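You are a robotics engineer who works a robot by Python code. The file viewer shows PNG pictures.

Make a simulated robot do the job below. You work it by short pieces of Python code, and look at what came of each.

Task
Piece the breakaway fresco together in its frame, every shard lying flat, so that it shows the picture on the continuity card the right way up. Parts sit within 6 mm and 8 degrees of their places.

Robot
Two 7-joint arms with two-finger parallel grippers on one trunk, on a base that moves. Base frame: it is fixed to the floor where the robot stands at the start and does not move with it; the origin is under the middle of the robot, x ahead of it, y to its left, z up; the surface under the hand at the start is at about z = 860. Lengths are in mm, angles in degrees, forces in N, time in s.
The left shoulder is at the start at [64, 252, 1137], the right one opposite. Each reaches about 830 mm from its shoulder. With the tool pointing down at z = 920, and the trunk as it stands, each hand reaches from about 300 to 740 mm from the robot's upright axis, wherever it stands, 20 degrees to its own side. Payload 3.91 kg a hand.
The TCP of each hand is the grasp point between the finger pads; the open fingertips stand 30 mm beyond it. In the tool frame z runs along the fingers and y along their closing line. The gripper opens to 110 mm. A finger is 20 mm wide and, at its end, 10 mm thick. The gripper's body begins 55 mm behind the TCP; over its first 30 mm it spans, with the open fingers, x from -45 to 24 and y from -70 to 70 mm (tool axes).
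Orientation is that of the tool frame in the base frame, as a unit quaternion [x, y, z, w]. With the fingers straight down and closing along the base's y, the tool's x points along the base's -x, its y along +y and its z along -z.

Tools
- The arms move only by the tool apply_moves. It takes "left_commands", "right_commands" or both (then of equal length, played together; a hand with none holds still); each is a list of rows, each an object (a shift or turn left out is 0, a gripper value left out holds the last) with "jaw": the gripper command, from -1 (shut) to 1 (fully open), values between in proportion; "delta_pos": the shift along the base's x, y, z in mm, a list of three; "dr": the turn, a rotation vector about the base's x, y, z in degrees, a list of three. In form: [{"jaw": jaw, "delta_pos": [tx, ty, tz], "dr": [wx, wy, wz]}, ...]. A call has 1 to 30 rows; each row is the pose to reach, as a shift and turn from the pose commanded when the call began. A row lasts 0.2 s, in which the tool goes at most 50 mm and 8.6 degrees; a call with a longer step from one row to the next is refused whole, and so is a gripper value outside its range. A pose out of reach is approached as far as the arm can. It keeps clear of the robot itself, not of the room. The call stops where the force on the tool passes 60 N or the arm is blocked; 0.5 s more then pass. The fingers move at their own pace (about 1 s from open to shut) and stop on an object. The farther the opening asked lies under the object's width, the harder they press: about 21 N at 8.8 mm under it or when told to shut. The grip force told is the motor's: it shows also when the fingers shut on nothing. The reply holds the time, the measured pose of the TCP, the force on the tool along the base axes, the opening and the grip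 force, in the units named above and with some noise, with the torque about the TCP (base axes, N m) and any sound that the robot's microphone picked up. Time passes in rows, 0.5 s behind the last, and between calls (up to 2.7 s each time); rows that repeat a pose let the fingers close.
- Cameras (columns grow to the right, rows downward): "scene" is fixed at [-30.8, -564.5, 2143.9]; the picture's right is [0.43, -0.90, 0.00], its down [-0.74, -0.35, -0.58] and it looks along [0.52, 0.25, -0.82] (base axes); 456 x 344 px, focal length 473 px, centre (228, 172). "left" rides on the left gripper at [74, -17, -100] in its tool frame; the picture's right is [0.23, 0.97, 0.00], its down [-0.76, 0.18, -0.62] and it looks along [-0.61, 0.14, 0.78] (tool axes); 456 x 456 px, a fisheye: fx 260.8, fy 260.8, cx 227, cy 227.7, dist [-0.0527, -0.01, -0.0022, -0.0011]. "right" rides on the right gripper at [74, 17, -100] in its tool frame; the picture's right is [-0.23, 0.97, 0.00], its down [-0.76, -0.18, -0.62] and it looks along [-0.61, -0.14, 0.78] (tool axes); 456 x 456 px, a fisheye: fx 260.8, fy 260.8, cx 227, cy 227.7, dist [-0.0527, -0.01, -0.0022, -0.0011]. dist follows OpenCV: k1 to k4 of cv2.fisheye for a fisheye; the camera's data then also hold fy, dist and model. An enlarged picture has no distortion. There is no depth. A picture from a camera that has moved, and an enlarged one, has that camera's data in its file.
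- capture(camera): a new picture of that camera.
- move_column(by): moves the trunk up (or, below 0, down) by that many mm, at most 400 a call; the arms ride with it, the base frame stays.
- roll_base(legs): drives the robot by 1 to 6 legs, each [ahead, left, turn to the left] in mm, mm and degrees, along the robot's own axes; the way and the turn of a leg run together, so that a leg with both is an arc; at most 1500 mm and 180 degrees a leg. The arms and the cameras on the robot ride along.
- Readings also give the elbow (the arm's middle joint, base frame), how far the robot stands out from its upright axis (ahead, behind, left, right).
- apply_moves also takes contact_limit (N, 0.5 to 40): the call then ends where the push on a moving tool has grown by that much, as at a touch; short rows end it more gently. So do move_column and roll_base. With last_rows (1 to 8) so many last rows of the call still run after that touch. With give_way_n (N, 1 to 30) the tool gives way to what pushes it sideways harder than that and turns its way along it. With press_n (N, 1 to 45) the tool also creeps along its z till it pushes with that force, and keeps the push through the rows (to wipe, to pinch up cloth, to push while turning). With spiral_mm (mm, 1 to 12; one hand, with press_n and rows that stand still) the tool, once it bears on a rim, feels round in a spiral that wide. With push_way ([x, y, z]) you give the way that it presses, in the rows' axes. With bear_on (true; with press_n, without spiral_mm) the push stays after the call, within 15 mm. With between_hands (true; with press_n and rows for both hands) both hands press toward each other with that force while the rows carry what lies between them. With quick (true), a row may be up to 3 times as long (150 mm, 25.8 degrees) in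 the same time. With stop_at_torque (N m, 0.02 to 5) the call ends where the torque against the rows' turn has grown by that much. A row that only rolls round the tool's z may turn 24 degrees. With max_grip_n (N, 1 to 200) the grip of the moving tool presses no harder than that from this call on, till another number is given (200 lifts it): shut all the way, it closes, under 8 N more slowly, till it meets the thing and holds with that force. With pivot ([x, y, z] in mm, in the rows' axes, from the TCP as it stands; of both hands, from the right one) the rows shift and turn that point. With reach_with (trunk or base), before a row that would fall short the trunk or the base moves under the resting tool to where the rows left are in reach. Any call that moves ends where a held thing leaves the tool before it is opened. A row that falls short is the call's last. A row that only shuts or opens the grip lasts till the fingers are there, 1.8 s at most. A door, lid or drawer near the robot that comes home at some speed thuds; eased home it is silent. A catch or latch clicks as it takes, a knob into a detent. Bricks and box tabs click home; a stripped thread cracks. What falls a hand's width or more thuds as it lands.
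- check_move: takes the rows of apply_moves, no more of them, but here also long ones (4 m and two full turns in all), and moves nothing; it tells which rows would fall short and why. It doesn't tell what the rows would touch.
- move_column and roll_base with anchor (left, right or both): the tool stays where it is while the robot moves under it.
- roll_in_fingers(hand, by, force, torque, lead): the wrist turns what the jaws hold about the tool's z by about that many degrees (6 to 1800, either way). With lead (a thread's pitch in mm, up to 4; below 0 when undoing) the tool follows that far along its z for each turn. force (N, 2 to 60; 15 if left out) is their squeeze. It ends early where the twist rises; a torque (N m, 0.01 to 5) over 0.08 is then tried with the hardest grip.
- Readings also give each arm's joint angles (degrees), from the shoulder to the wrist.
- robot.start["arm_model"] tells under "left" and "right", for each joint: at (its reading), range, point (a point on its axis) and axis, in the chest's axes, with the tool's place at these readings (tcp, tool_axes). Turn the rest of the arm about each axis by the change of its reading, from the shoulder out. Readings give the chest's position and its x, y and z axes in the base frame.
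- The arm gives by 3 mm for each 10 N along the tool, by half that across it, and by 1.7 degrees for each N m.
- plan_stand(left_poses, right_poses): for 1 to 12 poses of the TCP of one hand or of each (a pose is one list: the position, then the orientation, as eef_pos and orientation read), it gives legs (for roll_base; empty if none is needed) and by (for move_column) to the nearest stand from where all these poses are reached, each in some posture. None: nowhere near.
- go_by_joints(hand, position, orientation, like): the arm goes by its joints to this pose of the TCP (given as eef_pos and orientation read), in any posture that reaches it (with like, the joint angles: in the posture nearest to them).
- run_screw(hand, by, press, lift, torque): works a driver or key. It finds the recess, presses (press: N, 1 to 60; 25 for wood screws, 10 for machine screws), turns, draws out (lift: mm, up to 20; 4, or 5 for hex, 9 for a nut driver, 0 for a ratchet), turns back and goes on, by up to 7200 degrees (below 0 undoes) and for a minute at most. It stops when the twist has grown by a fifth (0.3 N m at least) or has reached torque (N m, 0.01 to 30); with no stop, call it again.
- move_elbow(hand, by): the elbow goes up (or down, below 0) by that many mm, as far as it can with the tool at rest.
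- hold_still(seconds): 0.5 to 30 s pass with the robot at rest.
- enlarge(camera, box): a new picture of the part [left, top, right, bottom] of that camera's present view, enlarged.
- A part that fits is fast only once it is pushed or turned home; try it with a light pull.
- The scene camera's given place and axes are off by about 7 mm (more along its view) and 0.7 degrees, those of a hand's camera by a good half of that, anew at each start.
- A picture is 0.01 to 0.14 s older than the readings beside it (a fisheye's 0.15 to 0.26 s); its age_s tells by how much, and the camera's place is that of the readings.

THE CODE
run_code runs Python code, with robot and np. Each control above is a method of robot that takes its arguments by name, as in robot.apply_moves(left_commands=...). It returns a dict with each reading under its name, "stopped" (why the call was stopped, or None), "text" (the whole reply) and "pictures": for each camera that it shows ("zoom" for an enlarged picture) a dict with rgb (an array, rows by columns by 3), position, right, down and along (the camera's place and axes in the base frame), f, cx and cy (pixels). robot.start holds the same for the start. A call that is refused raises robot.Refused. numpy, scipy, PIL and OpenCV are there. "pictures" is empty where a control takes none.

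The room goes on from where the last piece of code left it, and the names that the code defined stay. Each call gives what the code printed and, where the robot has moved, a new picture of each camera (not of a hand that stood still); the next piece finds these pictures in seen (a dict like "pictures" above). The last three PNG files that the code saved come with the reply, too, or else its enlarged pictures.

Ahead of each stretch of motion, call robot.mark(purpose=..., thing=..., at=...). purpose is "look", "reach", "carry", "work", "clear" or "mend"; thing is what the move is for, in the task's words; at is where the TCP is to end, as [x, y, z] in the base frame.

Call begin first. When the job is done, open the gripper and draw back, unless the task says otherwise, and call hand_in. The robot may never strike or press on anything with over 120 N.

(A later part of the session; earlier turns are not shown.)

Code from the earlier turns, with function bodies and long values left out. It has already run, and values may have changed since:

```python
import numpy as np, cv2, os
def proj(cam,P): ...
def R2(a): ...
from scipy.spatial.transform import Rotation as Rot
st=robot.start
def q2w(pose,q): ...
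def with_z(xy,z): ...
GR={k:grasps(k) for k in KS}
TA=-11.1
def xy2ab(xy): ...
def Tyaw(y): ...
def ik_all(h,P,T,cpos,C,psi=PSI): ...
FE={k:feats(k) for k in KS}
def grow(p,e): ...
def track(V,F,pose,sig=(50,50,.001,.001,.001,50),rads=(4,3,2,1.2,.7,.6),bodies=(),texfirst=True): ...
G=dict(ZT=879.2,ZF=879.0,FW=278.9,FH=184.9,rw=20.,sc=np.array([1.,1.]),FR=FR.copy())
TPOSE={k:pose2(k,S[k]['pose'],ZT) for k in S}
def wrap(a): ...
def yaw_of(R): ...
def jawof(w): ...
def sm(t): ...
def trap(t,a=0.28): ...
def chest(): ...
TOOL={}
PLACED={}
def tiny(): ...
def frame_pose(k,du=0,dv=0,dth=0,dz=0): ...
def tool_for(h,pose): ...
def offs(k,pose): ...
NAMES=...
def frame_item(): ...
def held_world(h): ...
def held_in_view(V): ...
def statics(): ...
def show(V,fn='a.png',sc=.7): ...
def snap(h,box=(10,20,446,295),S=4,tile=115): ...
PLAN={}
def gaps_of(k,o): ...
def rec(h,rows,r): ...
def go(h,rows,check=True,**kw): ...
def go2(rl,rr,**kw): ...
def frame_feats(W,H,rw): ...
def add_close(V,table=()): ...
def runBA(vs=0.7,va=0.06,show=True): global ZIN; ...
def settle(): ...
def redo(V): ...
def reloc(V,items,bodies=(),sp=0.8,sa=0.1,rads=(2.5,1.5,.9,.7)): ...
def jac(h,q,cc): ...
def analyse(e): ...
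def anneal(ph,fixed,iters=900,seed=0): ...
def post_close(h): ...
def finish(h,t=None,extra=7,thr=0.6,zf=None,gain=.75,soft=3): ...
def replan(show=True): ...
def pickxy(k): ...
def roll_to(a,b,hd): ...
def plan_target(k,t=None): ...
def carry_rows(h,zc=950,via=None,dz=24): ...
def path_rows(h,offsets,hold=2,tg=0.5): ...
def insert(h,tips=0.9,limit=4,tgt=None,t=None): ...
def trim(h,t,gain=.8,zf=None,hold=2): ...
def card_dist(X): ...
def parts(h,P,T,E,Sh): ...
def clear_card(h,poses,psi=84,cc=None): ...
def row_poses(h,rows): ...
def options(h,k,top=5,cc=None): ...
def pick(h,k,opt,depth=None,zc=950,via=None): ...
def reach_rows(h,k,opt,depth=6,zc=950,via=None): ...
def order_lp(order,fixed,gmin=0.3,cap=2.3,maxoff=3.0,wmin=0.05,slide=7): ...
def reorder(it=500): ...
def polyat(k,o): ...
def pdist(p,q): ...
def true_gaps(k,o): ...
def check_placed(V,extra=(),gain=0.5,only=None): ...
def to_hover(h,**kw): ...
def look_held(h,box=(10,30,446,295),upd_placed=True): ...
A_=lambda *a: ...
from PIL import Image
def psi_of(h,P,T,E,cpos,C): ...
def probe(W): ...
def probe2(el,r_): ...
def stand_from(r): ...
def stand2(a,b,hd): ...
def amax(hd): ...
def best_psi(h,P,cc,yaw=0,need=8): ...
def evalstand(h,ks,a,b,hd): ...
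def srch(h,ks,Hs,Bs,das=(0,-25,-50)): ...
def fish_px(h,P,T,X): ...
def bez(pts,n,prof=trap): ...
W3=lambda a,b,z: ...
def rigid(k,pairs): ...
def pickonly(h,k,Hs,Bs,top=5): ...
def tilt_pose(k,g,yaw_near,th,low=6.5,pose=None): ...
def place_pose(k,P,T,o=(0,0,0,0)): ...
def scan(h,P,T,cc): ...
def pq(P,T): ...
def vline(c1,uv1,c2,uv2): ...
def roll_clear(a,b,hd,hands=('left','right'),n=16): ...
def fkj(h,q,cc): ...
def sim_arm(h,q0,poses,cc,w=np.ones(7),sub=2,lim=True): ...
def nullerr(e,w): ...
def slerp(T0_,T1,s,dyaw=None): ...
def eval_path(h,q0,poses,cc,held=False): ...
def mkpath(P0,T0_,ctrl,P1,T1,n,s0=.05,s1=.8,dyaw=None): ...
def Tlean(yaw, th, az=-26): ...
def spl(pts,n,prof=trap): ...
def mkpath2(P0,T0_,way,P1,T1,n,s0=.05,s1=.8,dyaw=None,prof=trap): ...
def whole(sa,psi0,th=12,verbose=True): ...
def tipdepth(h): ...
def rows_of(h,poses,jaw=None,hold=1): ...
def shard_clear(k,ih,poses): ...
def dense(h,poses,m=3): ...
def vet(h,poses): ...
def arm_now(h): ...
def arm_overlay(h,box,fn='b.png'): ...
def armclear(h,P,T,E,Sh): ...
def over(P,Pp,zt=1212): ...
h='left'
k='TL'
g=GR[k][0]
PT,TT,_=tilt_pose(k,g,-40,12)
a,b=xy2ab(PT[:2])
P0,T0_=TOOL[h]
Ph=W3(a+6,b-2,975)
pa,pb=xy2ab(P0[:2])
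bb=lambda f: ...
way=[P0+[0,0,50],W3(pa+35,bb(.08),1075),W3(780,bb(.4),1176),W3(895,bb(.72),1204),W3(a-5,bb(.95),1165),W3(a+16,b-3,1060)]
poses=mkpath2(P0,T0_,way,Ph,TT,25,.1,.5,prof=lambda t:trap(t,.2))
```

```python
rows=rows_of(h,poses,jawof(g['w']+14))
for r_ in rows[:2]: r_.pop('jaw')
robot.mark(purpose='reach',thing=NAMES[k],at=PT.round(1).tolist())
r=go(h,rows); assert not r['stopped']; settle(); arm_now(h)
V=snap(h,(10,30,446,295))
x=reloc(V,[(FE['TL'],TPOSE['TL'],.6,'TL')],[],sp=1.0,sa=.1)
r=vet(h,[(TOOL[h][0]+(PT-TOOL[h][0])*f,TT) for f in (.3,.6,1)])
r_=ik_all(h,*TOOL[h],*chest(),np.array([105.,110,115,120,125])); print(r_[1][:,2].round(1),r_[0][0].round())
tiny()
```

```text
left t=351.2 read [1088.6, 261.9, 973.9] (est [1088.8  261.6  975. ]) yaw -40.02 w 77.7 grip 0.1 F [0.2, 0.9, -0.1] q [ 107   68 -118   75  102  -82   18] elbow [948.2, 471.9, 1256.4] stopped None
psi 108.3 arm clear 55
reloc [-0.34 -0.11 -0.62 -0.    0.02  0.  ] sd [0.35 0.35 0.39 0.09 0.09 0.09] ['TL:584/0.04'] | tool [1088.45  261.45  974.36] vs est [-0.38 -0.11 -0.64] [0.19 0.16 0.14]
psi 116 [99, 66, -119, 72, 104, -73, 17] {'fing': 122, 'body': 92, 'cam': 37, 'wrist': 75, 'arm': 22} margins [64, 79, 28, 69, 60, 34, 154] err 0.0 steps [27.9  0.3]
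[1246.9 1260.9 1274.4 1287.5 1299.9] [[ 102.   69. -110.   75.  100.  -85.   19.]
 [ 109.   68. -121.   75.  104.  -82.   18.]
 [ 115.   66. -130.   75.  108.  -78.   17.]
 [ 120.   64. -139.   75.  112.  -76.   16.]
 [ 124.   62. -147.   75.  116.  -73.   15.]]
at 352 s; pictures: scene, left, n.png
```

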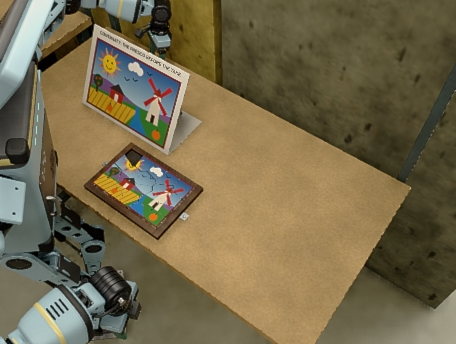

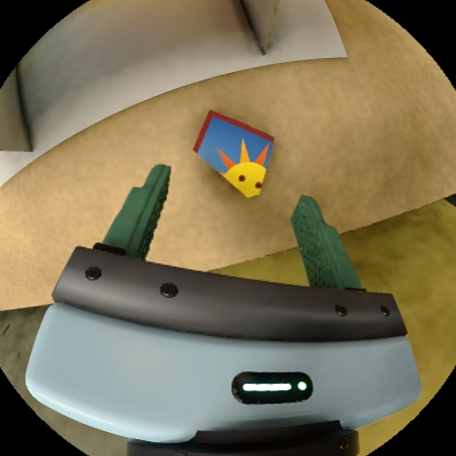

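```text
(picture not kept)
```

```python
g=dict(GR['TL'][0]); ex_=np.array([-g['ey'][1],g['ey'][0]]); ex_*=np.sign(ex_[1]); print('vertex offset',(np.array([-139,55.])-g['c'])@ex_, 'COM offset',(FE['TL']['c']-g['c'])@ex_)
g['c']=g['c']+2.5*ex_
PT,TT,_=tilt_pose('TL',g,-40,12,low=6.9); P0,T0_=TOOL[h]
PLAN[h]=dict(k=k,g=g,d=wrap(G['FR'][0]-yaw_of(TPOSE[k][0])),depth=6.9,blk=['sunT'])
fs=np.array([.08,.28,.54,.77,.92,.985,1]); ss=np.minimum(1,fs*1.25)
poses=[(np.r_[P0[:2]+(PT-P0)[:2]*s_,P0[2]+(PT-P0)[2]*f],T) for f,s_,T in zip(fs,ss,slerp(T0_,TT,ss))]
r=vet(h,poses); assert r['cl']['arm']>=19
robot.mark(purpose='reach',thing=NAMES[k],at=PT.round(1).tolist())
r=go(h,rows_of(h,poses)); assert not r['stopped']; arm_now(h)
go(h,[dict(jaw=-1.,delta_pos=[0,0,0],dr=[0,0,0])]*4,check=False,max_grip_n=12); arm_now(h)
V=post_closeT(h); print('tip depth',tipdepth(h)); tiny(); show(V,sc=.6); arm_overlay('left',[95,0,195,100])
```

```text
vertex offset 3.250822263571935 COM offset 9.095052850559076
psi 116 [99, 66, -120, 73, 104, -72, 17] {'fing': 119, 'body': 90, 'cam': 36, 'wrist': 72, 'arm': 21} margins [63, 79, 27, 69, 60, 33, 154] err 0.0 steps [18.4  0.1]
left t=353.4 read [1082.1, 266.9, 904.2] (est [1081.4  266.3  904.5]) yaw -40.01 w 77.7 grip 0.1 F [-0.4, 0.6, -0.8] q [  97   66 -118   72  103  -73   17] elbow [944.6, 458.3, 1230.6] stopped None
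psi 114.2 arm clear 19
left t=355.2 read [1081.9, 266.9, 904.0] (est [1081.4  266.3  904.5]) yaw -40.47 w 62.8 grip 12.4 F [-0.1, 0.1, -0.19] q [ 100   66 -121   73  104  -72   17] elbow [946.7, 456.4, 1234.4] stopped None
psi 115.9 arm clear 20
held TL z 0.27 [ 0.05 -0.09 -0.03] moved [ 0.5 -0.5] -0.01 n 558 mad 0.057 inl 0.99 in tool: centre [6.91 3.4 ] depth 3.75 tilt [11.93  0.01] w 62.8 of 63.3
   outline {0: 0.01, 1: 0.11, 3: 0.16, 4: 0.22, 5: -0.1}
tip depth 7.18903726069372
edge point at s=177 dist 63; angle between its direction and the silhouette normal 11
at 355 s; pictures: scene, left, n.png, a.png, b.png
```

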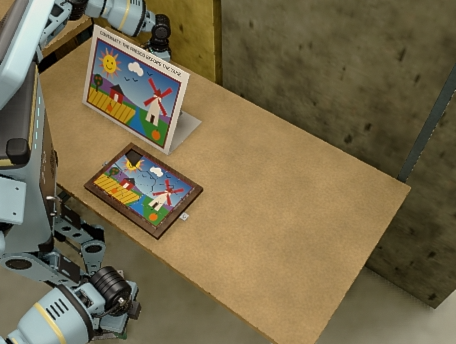

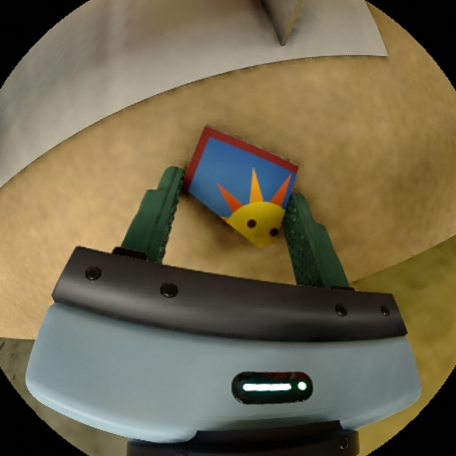

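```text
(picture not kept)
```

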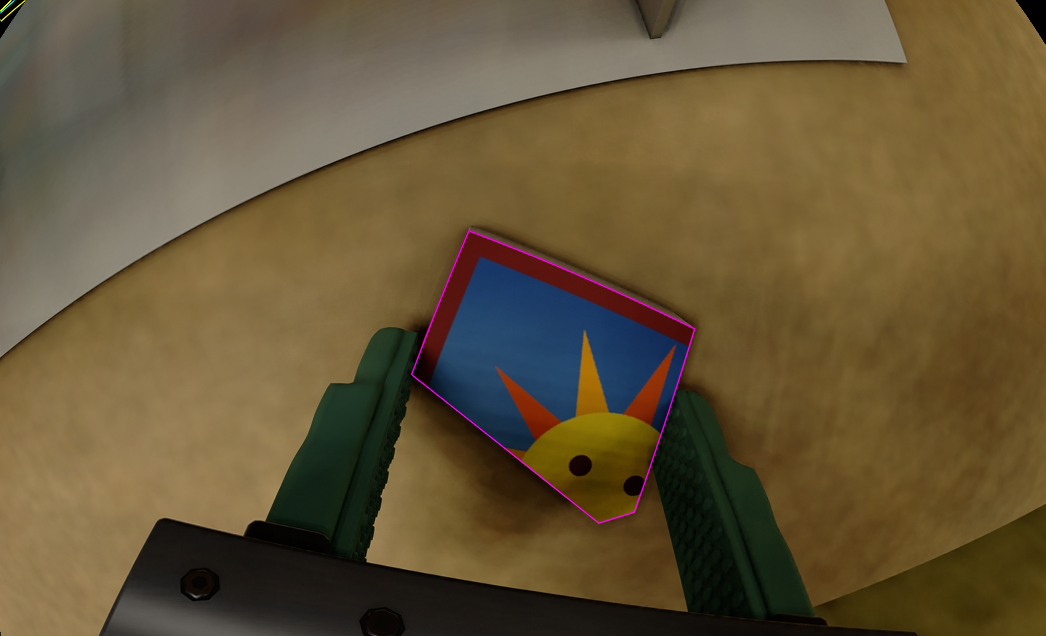

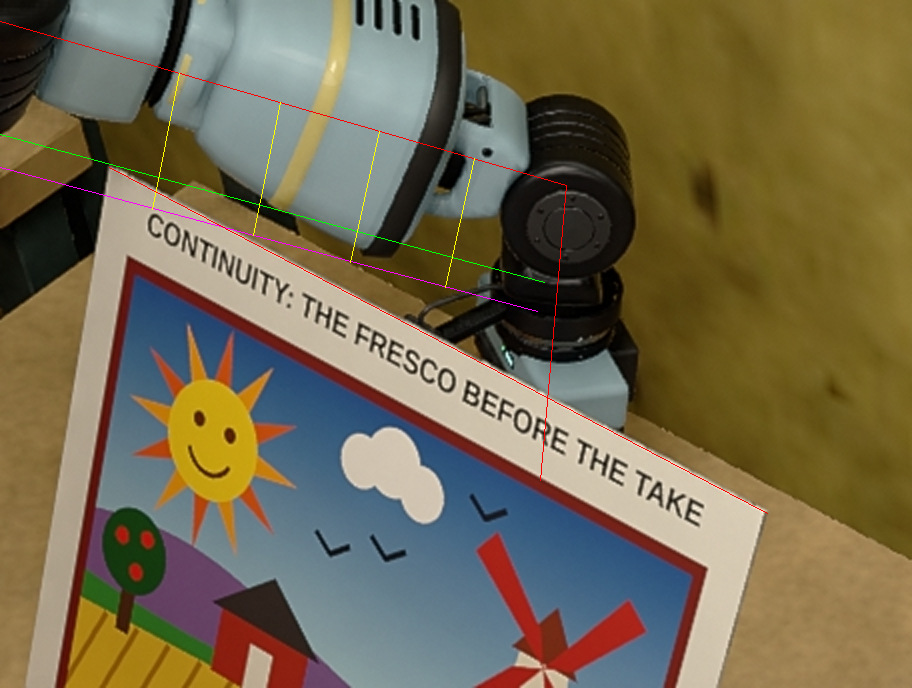

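```python
eT,e2T,tT=A_(-1.7,4.8,0),A_(0.8,-1.1,0),A_(0.2,-0.4,0)
for nm,o in (('e',eT),('e2',e2T),('t',tT)): print(nm,gaps_of('TL',o),true_gaps('TL',o))
Pp,Tp=tool_for(h,frame_pose(k,*eT,24)); P0,T0_=TOOL[h]; a,b=xy2ab(P0[:2]); pa,pb=xy2ab(Pp[:2]); bb=lambda f:b+(pb-b)*f; print(pa,pb,Pp[2])
way=[W3(a+6,b-2,P0[2]+55),W3(a+18,b-5,1060),W3(a-8,bb(.08),1172),W3(895,bb(.32),1214),W3(785,bb(.62),1184),W3(pa+22,bb(.93),1075),Pp+[0,0,45]]
P,s=spl([P0]+way+[Pp],28,lambda t:trap(t,.2)); sy=trap((np.arange(1,29)-7.5)/18.5,.2)
poses=list(zip(P,slerp(T0_,Tp,sy,PLAN[h]['d']))); r=vet(h,poses)
for (P_,T),f in zip(poses,sy): print(xy2ab(P_[:2]).round().astype(int).tolist(),round(P_[2]),round(f,2),end='; ')
print(); print(robot.check_move(left_commands=rows_of(h,poses))['text'])
print(r['Q'][::6].round())
```

```text
e {'wall+0+1': [-4.18, -4.18], 'wall-1+0': [-1.08, -1.08], 'sunL': [2.15, 4.1], 'roof': [7.03, 6.94], 'sunT': [2.59, 2.52]} {'sunT': 2.52, 'sunL': 2.17}
e2 {'wall+0+1': [1.72, 1.72], 'wall-1+0': [1.42, 1.42], 'sunL': [-2.62, -0.66], 'roof': [0.93, 0.84], 'sunT': [1.15, 1.08]} {'sunT': 1.08, 'roof': 0.84, 'sunL': -2.58}
t {'wall+0+1': [1.02, 1.02], 'wall-1+0': [0.82, 0.82], 'sunL': [-2.15, -0.2], 'roof': [1.85, 1.76], 'sunT': [1.62, 1.55]} {'sunT': 1.55, 'roof': 1.76, 'sunL': -2.13}
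649.6085244154127 271.84788189762236 936.2215666416356
psi 107 [102, 30, -121, 134, 66, -79, -19] {'fing': 35, 'body': 85, 'cam': 34, 'wrist': 73, 'arm': 21, 'shard': 36} margins [35, 53, 26, 7, 52, 1, 153] err 0.0 steps [37.8  9.5]
[1010, 469] 908 0.0; [1011, 469] 918 0.0; [1013, 468] 934 0.0; [1016, 468] 958 0.0; [1020, 467] 988 0.0; [1025, 465] 1024 0.0; [1028, 464] 1062 0.0; [1027, 463] 1100 0.0; [1020, 461] 1137 0.02; [1004, 454] 1170 0.06; [977, 443] 1193 0.11; [944, 429] 1207 0.18; [910, 414] 1213 0.25; [877, 397] 1214 0.31; [844, 379] 1208 0.38; [812, 362] 1197 0.45; [782, 345] 1182 0.52; [753, 329] 1164 0.58; [725, 315] 1142 0.65; [700, 301] 1117 0.72; [679, 290] 1088 0.79; [663, 281] 1055 0.85; [654, 275] 1020 0.92; [650, 272] 990 0.96; [649, 272] 967 0.99; [649, 272] 950 1.0; [650, 272] 940 1.0; [650, 272] 936 1.0; 
every row is in reach
[[ 100.   66. -121.   73.  104.  -72.   17.]
 [ 102.   67. -121.   74.  104.  -75.   17.]
 [ 108.   69. -120.   75.  103.  -81.   18.]
 [ 115.   69. -117.   75.  103.  -90.   18.]
 [ 123.   69. -115.   75.  102. -101.   18.]
 [ 130.   69. -112.   81.  103. -110.   16.]
 [ 134.   69. -110.   95.  106. -113.   12.]
 [ 135.   67. -107.  109.  110. -112.    9.]
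 [ 133.   62. -106.  120.  111. -106.    6.]
 [ 129.   54. -105.  129.  109.  -99.    2.]
 [ 122.   44. -105.  135.  102.  -91.   -3.]
 [ 114.   36. -110.  137.   88.  -86.   -9.]
 [ 107.   32. -116.  137.   75.  -82.  -17.]
 [ 103.   31. -120.  135.   68.  -80.  -19.]]
at 355 s; pictures: scene
```

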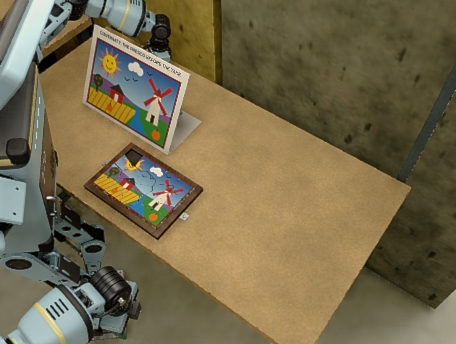

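```python
ub=np.r_[R2(TA+165)@[1,0],0]; axb=np.cross([0,0,1],ub); i=np.arange(28)
bump_=7*sm((i-6.5)/4.5)*(1-sm((i-13)/7))
poses2=[(P_,Rot.from_rotvec(axb*np.radians(b_)).as_matrix()@T) for (P_,T),b_ in zip(poses,bump_)]
r=vet(h,poses2); assert min(v for kk,v in r['cl'].items() if kk!='arm')>=30 and r['cl']['arm']>=19 and r['mg'][3]>=4
robot.mark(purpose='carry',thing=NAMES[k],at=tool_for(h,frame_pose(k))[0].round(1).tolist())
r=go(h,rows_of(h,poses2,hold=2)); assert not r['stopped']; settle(); arm_now(h)
V=look_held(h); print('true gaps',true_gaps(k,offs(k,held_world(h))),'tip depth',tipdepth(h)); tiny(); show(V,sc=.7)
```

```text
psi 107 [102, 30, -121, 134, 66, -79, -18] {'fing': 35, 'body': 85, 'cam': 34, 'wrist': 73, 'arm': 21, 'shard': 34} margins [33, 53, 26, 7, 56, 4, 153] err 0.0 steps [37.8  9.6]
left t=361.5 read [689.5, 143.6, 936.3] (est [689.8 141.7 936.2]) yaw 178.75 w 62.8 grip 12.5 F [0.29, -0.01, -0.29] q [ 102   31 -120  134   66  -80  -18] elbow [909.2, 255.2, 1246.1] stopped None
psi 106.3 arm clear 70
slip [-0.   -0.03  0.01 -0.    0.    0.02] n 411 mad 0.009 (free 0.009) in tool: centre [6.91 3.43] depth 3.75 tilt [11.93  0.01]
reloc [-0.49  0.09  0.45  0.09  0.03  0.06] sd [0.24 0.12 0.19 0.03 0.08 0.03] ['F:241/0.30', 'sunT:130/0.07', 'cloud:248/0.05', 'tree:60/0.10', 'roof:227/0.11', 'bird1:346/0.10', 'mill:73/0.21', 'bladeR:19/0.21', 'TR:422/0.10', 'sunL:309/0.07'] | tool [689.26 141.92 936.66] vs est [-0.53  0.22  0.45] [ 0.15 -0.19  0.08]
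OFFSET TL [-1.88  4.3   0.09 24.48] tilt [-0.19 -0.15]
placed, changed: roof [ 0.13 -1.31  0.46] d[-0.07  0.01 -0.27]
true gaps {'sunT': 2.8, 'sunL': 1.63} tip depth 7.193618764532294
at 362 s; pictures: scene, left, n.png, a.png
```

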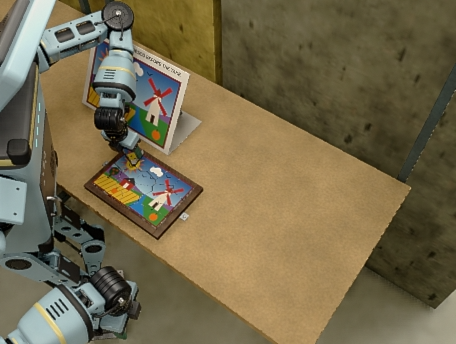

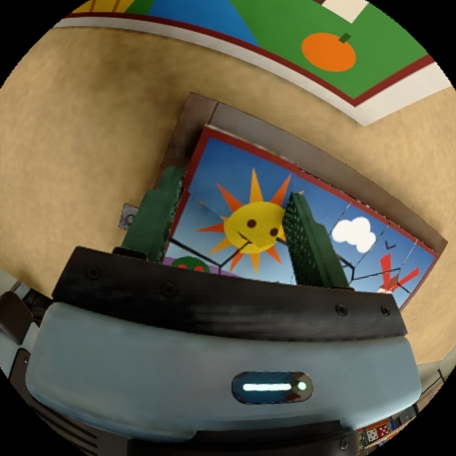

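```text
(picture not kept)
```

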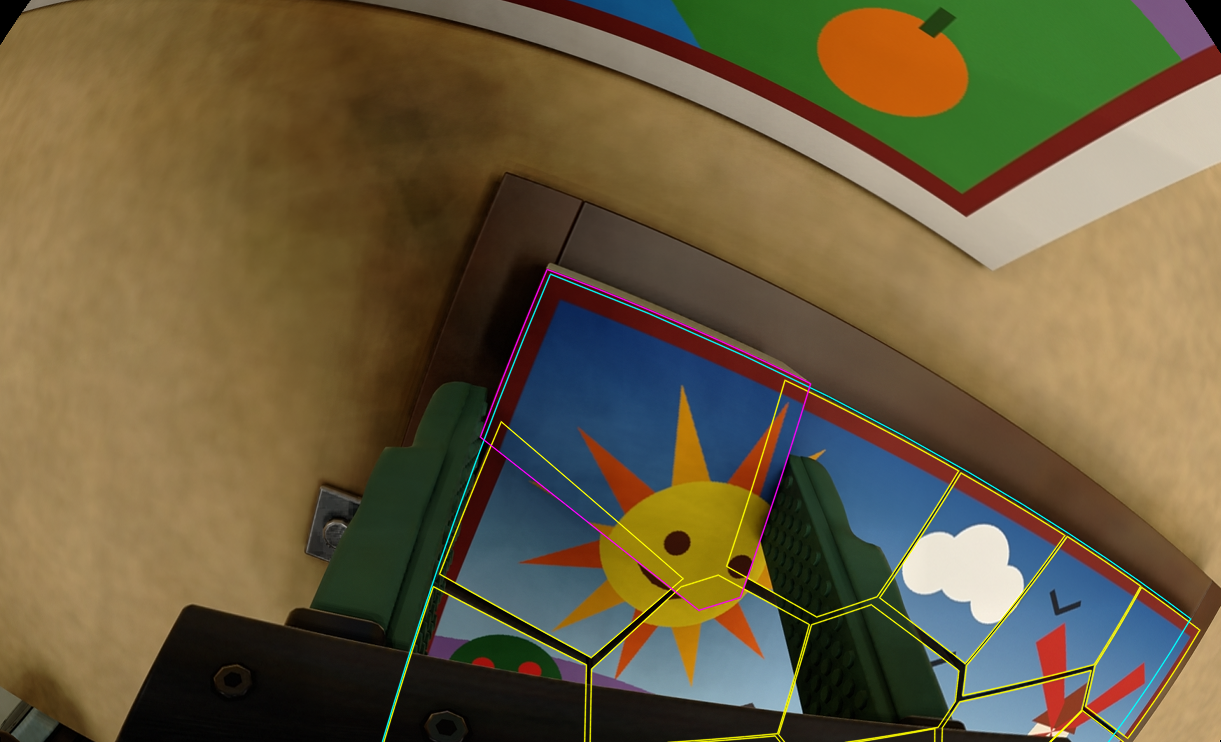

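```python
mix=lambda a,b,f:a+(b-a)*f
seq=[(eT,23.2),(eT,21.2),(eT,19.2),(eT,17.2),(mix(eT,e2T,.2),15.6),(mix(eT,e2T,.45),15),(mix(eT,e2T,.7),14.7),(mix(eT,e2T,.9),14.5),(e2T,14.4)]
r=go(h,path_rows(h,[(*o,z) for o,z in seq]),contact_limit=4); settle()
V=look_held(h); o=offs(k,held_world(h)); print(gaps_of(k,o),'F',st[h+'_mean force'])
rr=track(V,FE['sunL'],frame_pose('sunL',0,0.3,-.5),sig=(3,3,.001,.001,.001,3),rads=(3,2,1.2,.7,.6),bodies=[(grow(FE[k]['poly'],.5),held_in_view(V))])
print('sunL now',offs('sunL',rr['pose']).round(2),rr['n'],round(rr['mad'],3),'| stored',offs('sunL',PLACED['sunL']).round(2))
tiny(); show(V,sc=.7)
```

```text
left t=364.4 read [683.6, 141.5, 928.2] (est [683.5 140.4 926.6]) yaw 178.70 w 62.8 grip 12.2 F [-0.11, 0.13, -0.5] q [ 101   29 -121  133   64  -79  -17] elbow [903.5, 247.7, 1238.6] stopped None
slip [-0.01  0.01  0.01 -0.    0.01 -0.01] n 411 mad 0.008 (free 0.008) in tool: centre [6.9  3.42] depth 3.76 tilt [11.93  0.01]
reloc [ 0.52 -0.46  0.21  0.06 -0.03  0.07] sd [0.23 0.12 0.21 0.04 0.07 0.03] ['F:273/0.24', 'sunT:167/0.06', 'cloud:263/0.08', 'tree:43/0.26', 'roof:204/0.12', 'bird1:353/0.12', 'mill:101/0.11', 'bladeR:17/0.24', 'TR:417/0.10', 'sunL:213/0.32'] | tool [684.14 140.03 926.77] vs est [ 0.61 -0.39  0.16] [-0.36  0.03  0.1 ]
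OFFSET TL [ 1.15 -0.38  0.09 14.6 ] tilt [-0.06  0.29]
placed, changed: roof [ 0.09 -1.28  0.4 ] d[-0.15  0.09 -0.23]; TR [-0.06  0.27 -0.1 ] d[ 0.02 -0.1  -0.18]; sunL [ 0.16  1.27 -0.26] d[-0.31 -0.77  1.65]
{'wall+0+1': [0.96, 1.05], 'wall-1+0': [1.73, 1.79], 'sunL': [-0.22, 0.17], 'roof': [1.2, 1.14], 'sunT': [0.61, 0.66]} F [-0.39, -0.01, -0.59]
sunL now [ 0.12  1.19 -0.04  0.  ] 273 0.059 | stored [ 0.16  1.27 -0.26  0.  ]
at 365 s; pictures: scene, left, n.png, a.png
```

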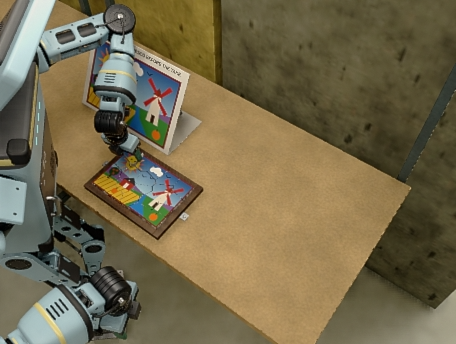

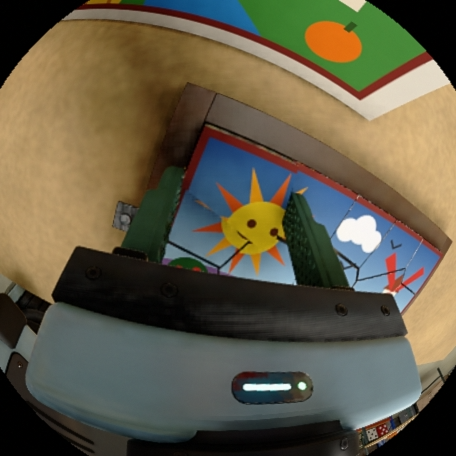

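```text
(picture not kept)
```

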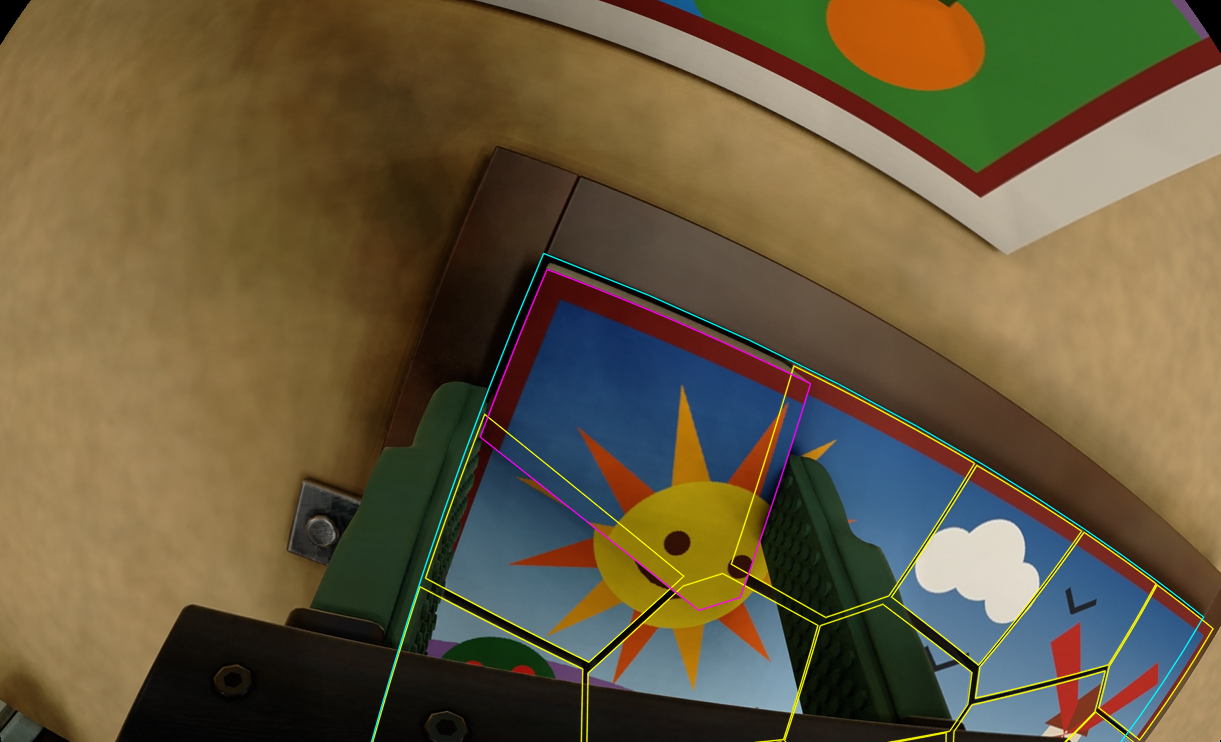

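```python
PLACED['sunL']=rr['pose']; tT=A_(0.4,-0.5,0); zf=tipdepth(h)+0.9
PLAN[h].update(t=tT,e=eT,zf=zf,hit={'sunT','sunL'})
seq=[(1.05,-.9,0,14.0),(.9,-1.4,0,13),(.85,-1.5,0,11.8),(.8,-1.45,0,10.5),(.6,-1.0,0,9.2),(.45,-.6,0,zf+.3),(*tT,zf)]
r=go(h,path_rows(h,seq),contact_limit=4); settle()
V=look_held(h); o=offs(k,held_world(h))
rr=track(V,FE['sunL'],frame_pose('sunL',0,0.3,0),sig=(3,3,.001,.001,.001,3),rads=(3,2,1.2,.7,.6),bodies=[(grow(FE[k]['poly'],.5),held_in_view(V))]); PLACED['sunL']=rr['pose']
print('sunL now',offs('sunL',rr['pose']).round(2),rr['n'],round(rr['mad'],3)); print(gaps_of(k,o),'F',st[h+'_mean force'])
tiny()
```

```text
left t=366.9 read [683.4, 142.2, 919.9] (est [684.2 140.7 920.3]) yaw 178.70 w 62.8 grip 12.1 F [-0.04, -0.04, -0.4] q [ 100   29 -122  133   63  -79  -17] elbow [903.0, 250.9, 1234.5] stopped None
slip [ 0.    0.01 -0.    0.    0.   -0.  ] n 411 mad 0.008 (free 0.008) in tool: centre [6.9  3.41] depth 3.76 tilt [11.94  0.01]
reloc [-0.03  0.3  -0.04 -0.04 -0.02  0.  ] sd [0.22 0.11 0.19 0.04 0.07 0.03] ['F:259/0.21', 'sunT:172/0.05', 'cloud:264/0.03', 'tree:17/0.02', 'roof:151/0.11', 'bird1:352/0.10', 'mill:96/0.15', 'TR:384/0.10', 'sunL:136/0.49'] | tool [684.19 140.91 920.27] vs est [ 0.    0.22 -0.04] [-0.06  0.02  0.09]
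OFFSET TL [ 0.23 -0.52  0.08  8.08] tilt [-0.01  0.2 ]
placed, changed: roof [ 0.05 -1.32  0.33] d[-0.16 -0.12 -0.23]; sunL [-0.26 -0.    0.21] d[-0.43 -1.33  0.27]
sunL now [-0.31 -0.14  0.25  0.  ] 308 0.065
{'wall+0+1': [1.11, 1.19], 'wall-1+0': [0.82, 0.87], 'sunL': [1.14, 0.96], 'roof': [1.69, 1.64], 'sunT': [1.52, 1.61]} F [-0.12, 0.25, -0.52]
at 367 s; pictures: scene, left, n.png
```

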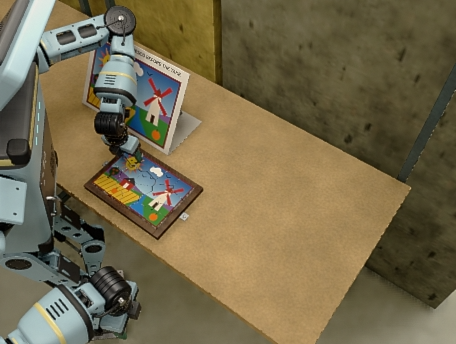

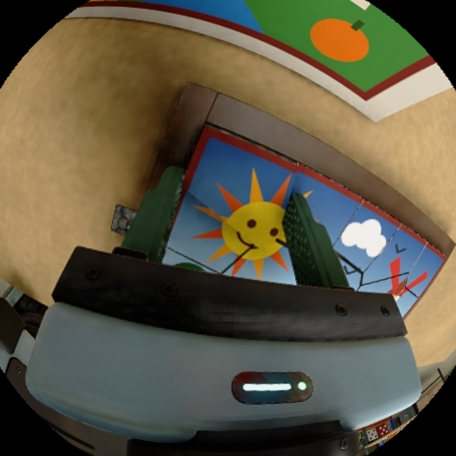

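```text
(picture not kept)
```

```python
V=finish('left',thr=.9)
tiny(); show(V,sc=.7)
```

```text
left t=368.5 read [683.3, 142.1, 919.8] (est [684.2 140.9 920.3]) yaw 178.70 w 70.5 grip 0.1 F [0.0, -0.19, -0.06] q [ 100   29 -122  133   63  -79  -17] elbow [903.0, 250.9, 1234.5] stopped None
expected [ 0.23 -0.52  0.08]
reloc [-0.01 -0.08 -0.1  -0.02 -0.02 -0.02] sd [0.21 0.1  0.15 0.03 0.07 0.02] ['F:266/0.21', 'sunT:213/0.08', 'cloud:257/0.03', 'tree:25/0.04', 'roof:214/0.10', 'bird1:346/0.09', 'mill:69/0.19', 'TR:384/0.11', 'sunL:420/0.06'] | tool [684.22 140.81 920.15] vs est [ 0.02 -0.1  -0.12] [ 0.02  0.02 -0.04]
RESTS TL [ 0.54 -0.5   0.61] mad 0.051 | free fit dz -0.03 tilt [ 0.73 -0.15]
placed, changed: 
{'wall+0+1': [0.86, 1.47], 'wall-1+0': [0.9, 1.29], 'sunL': [1.04, 1.41], 'roof': [1.49, 1.53], 'sunT': [0.93, 1.51]}
at 369 s; pictures: scene, left, n.png, a.png
```

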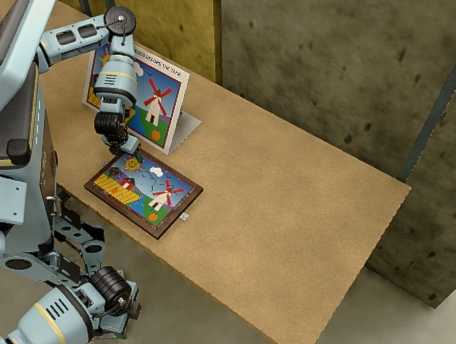

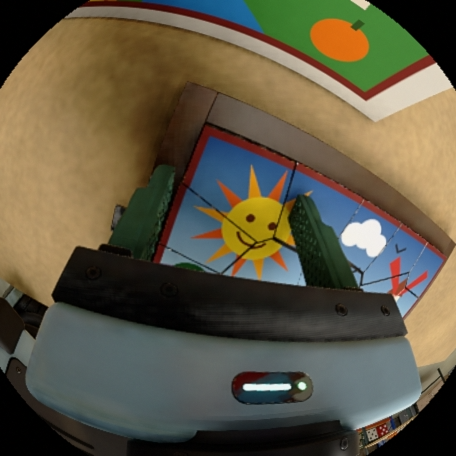

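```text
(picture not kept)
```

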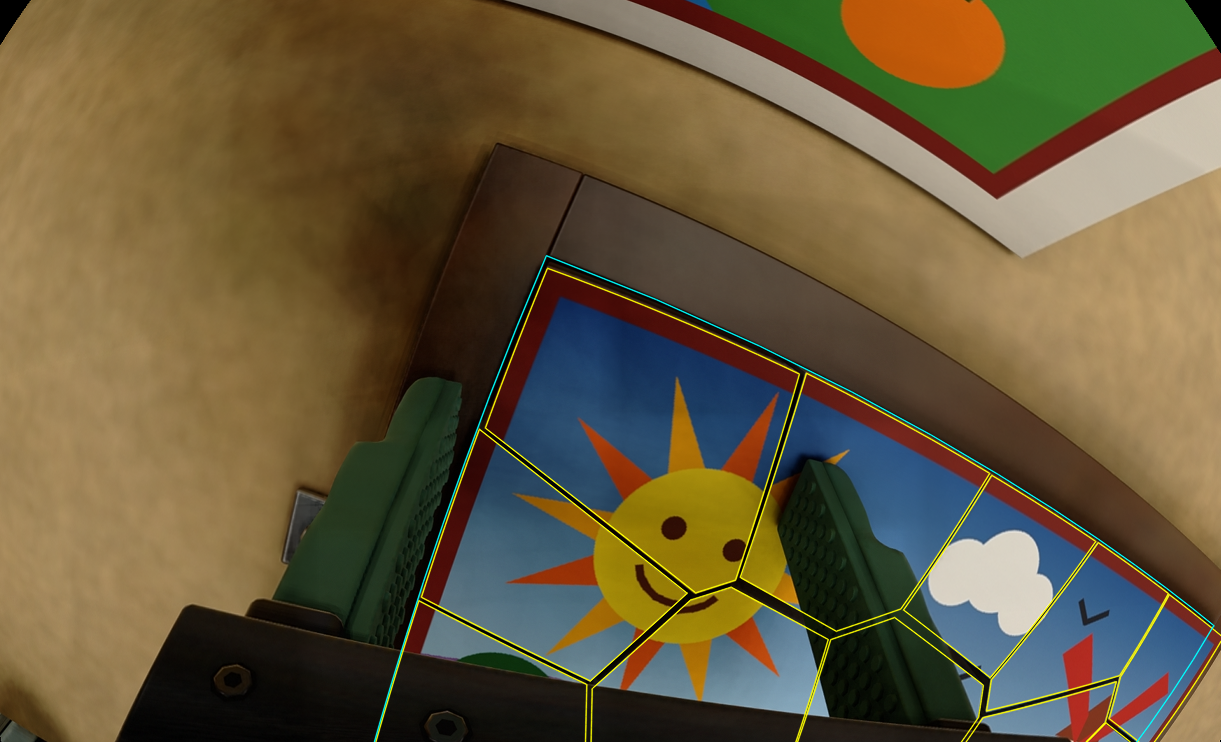

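```python
Xc=np.array([np.r_[q2w(G['FR'],np.array([[u,v]],float))[0],888] for u,v in ((-139,91.5),(139,91.5),(139,-91.5),(-139,-91.5))])
P0,T0_=TOOL['left']
for ab_,z,yaw in [((600,180),1080,179),((570,170),1080,179),((560,180),1100,170),((590,200),1120,170),((560,160),1060,170)]:
    P1=W3(*ab_,z); print(ab_,z,yaw,fish_px('left',P1,Tyaw(yaw),Xc).round().astype(int).tolist())
    poses=mkpath(P0,T0_,[P0+[0,0,110]],P1,Tyaw(yaw),10,.2,.95); r=vet('left',poses); print('   ',robot.check_move(left_commands=rows_of('left',poses,1.))['text'][:200])
```

```text
(600, 180) 1080 179 [[153, 25], [366, 122], [297, 226], [110, 160]]
psi 103 [113, 24, -99, 123, 98, -80, -28] {'fing': 69, 'body': 121, 'cam': 93, 'wrist': 160, 'arm': 62} margins [57, 47, 25, 8, 66, 34, 144] err 0.0 steps [27.8  3.3]
    every row is in reach
(570, 170) 1080 179 [[156, 3], [371, 100], [302, 209], [107, 138]]
psi 102 [113, 18, -98, 122, 98, -80, -23] {'fing': 69, 'body': 121, 'cam': 93, 'wrist': 160, 'arm': 62} margins [57, 41, 25, 8, 66, 33, 148] err 0.0 steps [30.1  3.3]
    every row is in reach
(560, 180) 1100 170 [[151, 12], [368, 74], [321, 187], [126, 143]]
psi 103 [115, 18, -96, 124, 101, -81, -30] {'fing': 69, 'body': 121, 'cam': 93, 'wrist': 160, 'arm': 62} margins [55, 41, 25, 7, 63, 33, 141] err 0.0 steps [31.8  4.1]
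    every row is in reach
(590, 200) 1120 170 [[164, 34], [366, 95], [320, 200], [141, 159]]
psi 103 [118, 25, -96, 127, 105, -82, -35] {'fing': 69, 'body': 121, 'cam': 93, 'wrist': 160, 'arm': 62} margins [52, 48, 25, 7, 59, 33, 137] err 0.0 steps [31.2  4.1]
    every row is in reach
(560, 160) 1060 170 [[124, 8], [371, 70], [317, 198], [100, 152]]
psi 102 [110, 15, -99, 121, 95, -79, -31] {'fing': 69, 'body': 121, 'cam': 93, 'wrist': 160, 'arm': 62} margins [60, 38, 25, 8, 69, 34, 141] err 0.0 steps [30.   4.1]
    every row is in reach
at 369 s; pictures: scene
```

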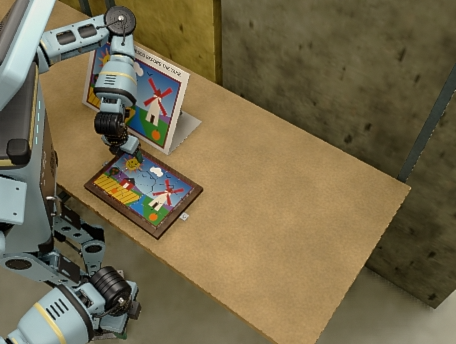

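```python
h='left'; P1=W3(585,190,1110); poses=mkpath(P0,T0_,[P0+[0,0,110]],P1,Tyaw(174),10,.2,.95); r=vet(h,poses)
rows=rows_of(h,poses,1.)
for r_ in rows[:2]: r_.pop('jaw')
robot.mark(purpose='clear',thing=NAMES['TL'],at=P1.round(1).tolist())
r=go(h,rows); settle()
V=snap(h,(90,0,400,240))
x=reloc(V,[(*frame_item()[:2],.8,'F')]+[(FE[j],p,.5,j) for j,p in PLACED.items()],statics(),sp=1.5,sa=.2)
print(len(PLACED))
for j,p in PLACED.items():
    bod=[b[1:] for b in statics() if b[0]!=j]
    r3=track(V,FE[j],p,sig=(3,3,.001,.001,.001,3),rads=(3,2,1.2,.7,.6),bodies=bod); r6=track(V,FE[j],r3['pose'],sig=(3,3,4,3,3,3),rads=(1.2,.7,.6),bodies=bod)
    print('%-7s off'%j,offs(j,r3['pose'])[:3].round(1),'mad %.2f n %d'%(r3['mad'],r3['n']),'| free dz %.1f (sd %.1f) tilt'%(offs(j,r6['pose'])[3],r6['sd'][2]),np.degrees(r6['pose'][0][:2,2]).round(1))
uu,vv=np.meshgrid(np.arange(-165,165,.3),np.arange(118,-118,-.3)); Xw=q2w(G['FR'],np.c_[uu.ravel(),vv.ravel()]); uv=proj(V,with_z(Xw,G['ZT']+8)).astype(np.float32).reshape(*uu.shape,2)
tiny(); Image.fromarray(cv2.remap(V['rgb'],uv[...,0],uv[...,1],cv2.INTER_CUBIC)).save('final.png')
z=robot.enlarge(camera='scene',box=[60,10,230,250]); Image.fromarray(cv2.resize(z['pictures']['zoom']['rgb'],None,fx=2,fy=2,interpolation=cv2.INTER_CUBIC)).save('b.png')
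```

```text
psi 103 [116, 23, -96, 125, 103, -82, -30] {'fing': 69, 'body': 121, 'cam': 93, 'wrist': 160, 'arm': 62} margins [54, 46, 25, 7, 61, 33, 142] err 0.0 steps [30.9  3.5]
left t=370.8 read [611.0, 74.5, 1109.0] (est [ 610.6   73.8 1110. ]) yaw 174.16 w 109.4 grip 0.1 F [0.3, 0.5, -0.1] q [116  23 -96 125 102 -82 -30] elbow [875.2, 226.2, 1336.4] stopped None
reloc [-0.35 -0.24 -0.17  0.1   0.01 -0.02] sd [0.24 0.18 0.1  0.03 0.04 0.01] ['F:525/0.25', 'BR:417/0.10', 'edgeR:301/0.07', 'base:471/0.09', 'sunT:481/0.07', 'cloud:339/0.05', 'tree:530/0.06', 'BL:813/0.06', 'pump:488/0.04', 'river:298/0.06', 'field:616/0.06', 'house:538/0.06', 'roof:576/0.09', 'hill:288/0.06', 'birds:334/0.07', 'bird1:399/0.08', 'mill:487/0.07', 'bladeR:424/0.08', 'TR:459/0.10', 'sunL:454/0.09', 'TL:584/0.10'] | tool [ 610.26   73.78 1109.82] vs est [-0.37 -0.04 -0.18] [0.06 0.07 0.08]
20
BR      off [ 0.1  0.  -0.2] mad 0.10 n 417 | free dz 0.5 (sd 0.6) tilt [ 0.1 -0.7]
edgeR   off [-0.7 -0.2  0.2] mad 0.07 n 301 | free dz -1.4 (sd 0.9) tilt [-0.2  0.5]
base    off [-1.1  0.8 -0.6] mad 0.06 n 469 | free dz -0.1 (sd 0.5) tilt [0.1 0.3]
sunT    off [0.5 0.6 0. ] mad 0.06 n 481 | free dz 0.0 (sd 0.3) tilt [-0.3  0.5]
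cloud   off [0.2 0.4 0.1] mad 0.04 n 339 | free dz 0.6 (sd 0.5) tilt [ 0.3 -0.1]
tree    off [-0.5 -0.2 -0. ] mad 0.06 n 528 | free dz -0.0 (sd 0.5) tilt [-0.3 -0.2]
BL      off [-0.6  0.8  0.1] mad 0.03 n 811 | free dz -0.4 (sd 0.3) tilt [-0.2 -0.1]
pump    off [-2.1 -0.3  0. ] mad 0.04 n 487 | free dz -0.0 (sd 0.4) tilt [-0.4  0.2]
river   off [ 0.3  2.  -1. ] mad 0.05 n 298 | free dz -0.5 (sd 0.9) tilt [0.5 0.2]
field   off [-1.6 -0.6 -0.3] mad 0.04 n 616 | free dz 0.7 (sd 0.5) tilt [-0.6  0.3]
house   off [-0.7 -1.1  0. ] mad 0.04 n 538 | free dz 0.6 (sd 0.5) tilt [-0.4 -0. ]
roof    off [ 0.2 -1.3  0.4] mad 0.07 n 576 | free dz -0.4 (sd 0.4) tilt [ 0.5 -1. ]
hill    off [-1.7 -1.1  0.6] mad 0.05 n 287 | free dz -0.6 (sd 0.7) tilt [-0.3  0.4]
birds   off [-0.6 -1.2  0. ] mad 0.05 n 334 | free dz -0.9 (sd 0.5) tilt [0.8 0.5]
bird1   off [ 0.1  0.6 -0.1] mad 0.07 n 399 | free dz 1.8 (sd 0.4) tilt [ 1.3 -1.3]
mill    off [ 0.2 -0.8 -0.1] mad 0.05 n 486 | free dz 0.4 (sd 0.6) tilt [-0.5  0.3]
bladeR  off [-0.5 -0.6 -0.6] mad 0.07 n 424 | free dz -0.5 (sd 0.4) tilt [-0.1 -0.1]
TR      off [-0.1  0.3 -0. ] mad 0.10 n 459 | free dz 2.8 (sd 0.4) tilt [-0.  -0.3]
sunL    off [-0.3 -0.3  0.3] mad 0.07 n 451 | free dz 0.8 (sd 0.5) tilt [1.  0.8]
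TL      off [ 0.6 -0.6  0.8] mad 0.07 n 584 | free dz 0.5 (sd 0.4) tilt [0.  0.9]
at 371 s; pictures: scene, left, n.png, final.png, b.png
```

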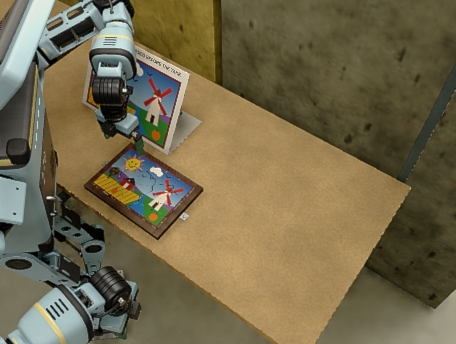

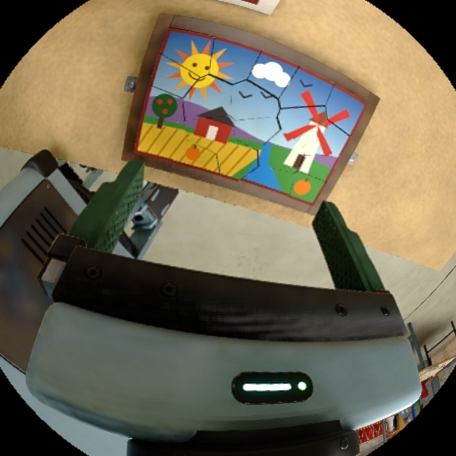

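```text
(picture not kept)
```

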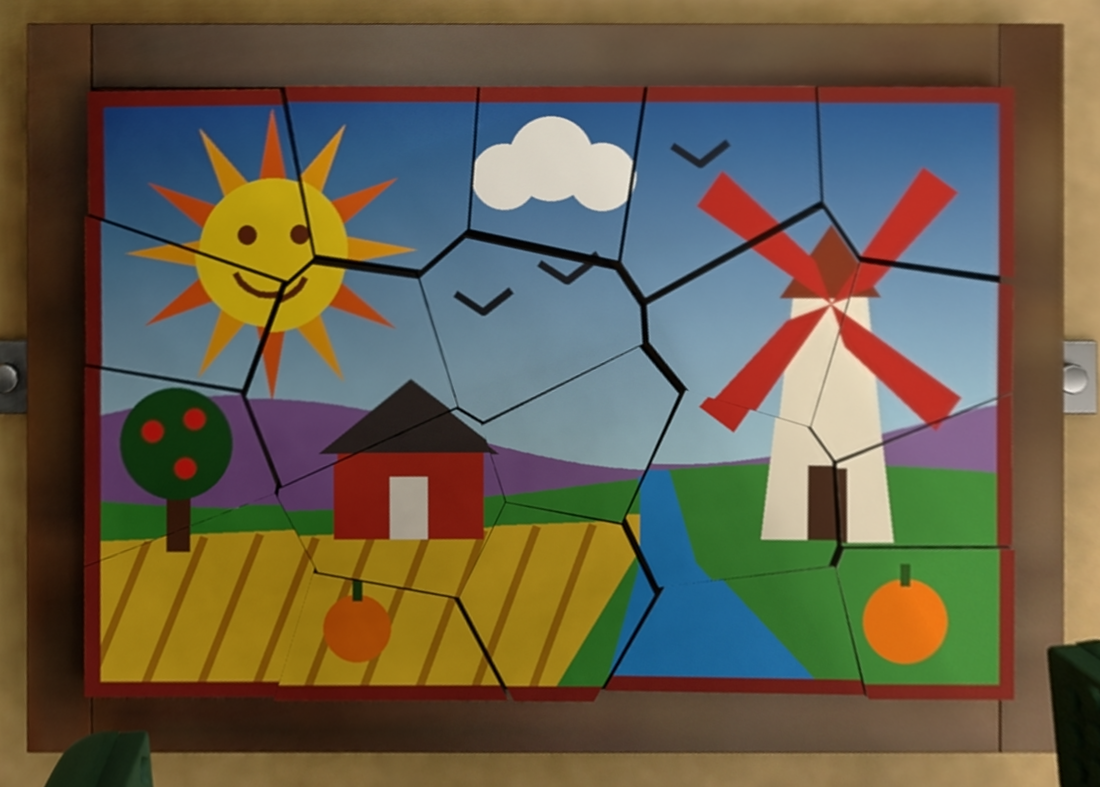

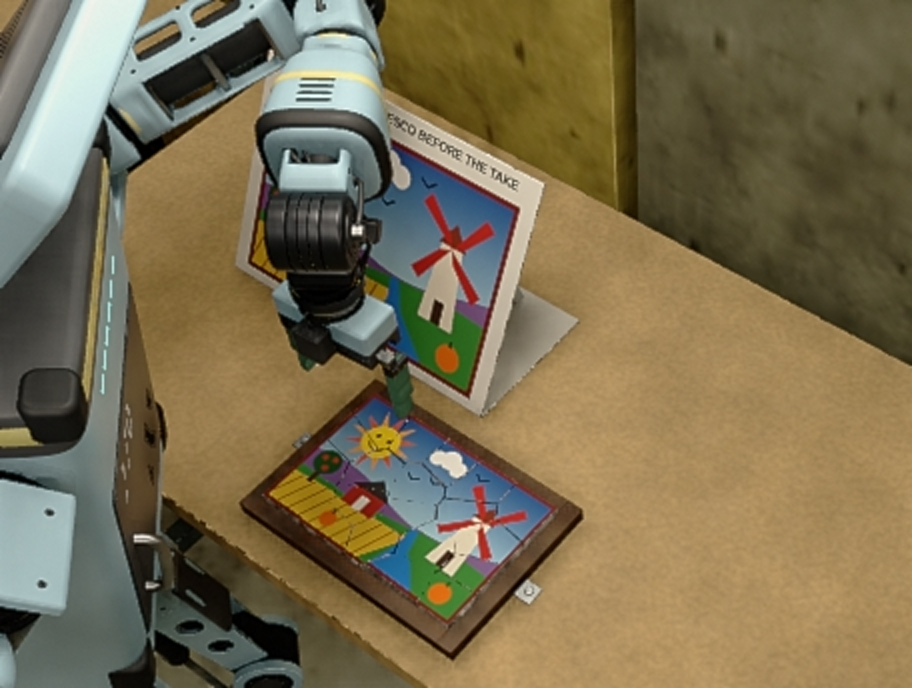

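Request:
hand_in()

```text
Handed in.
```

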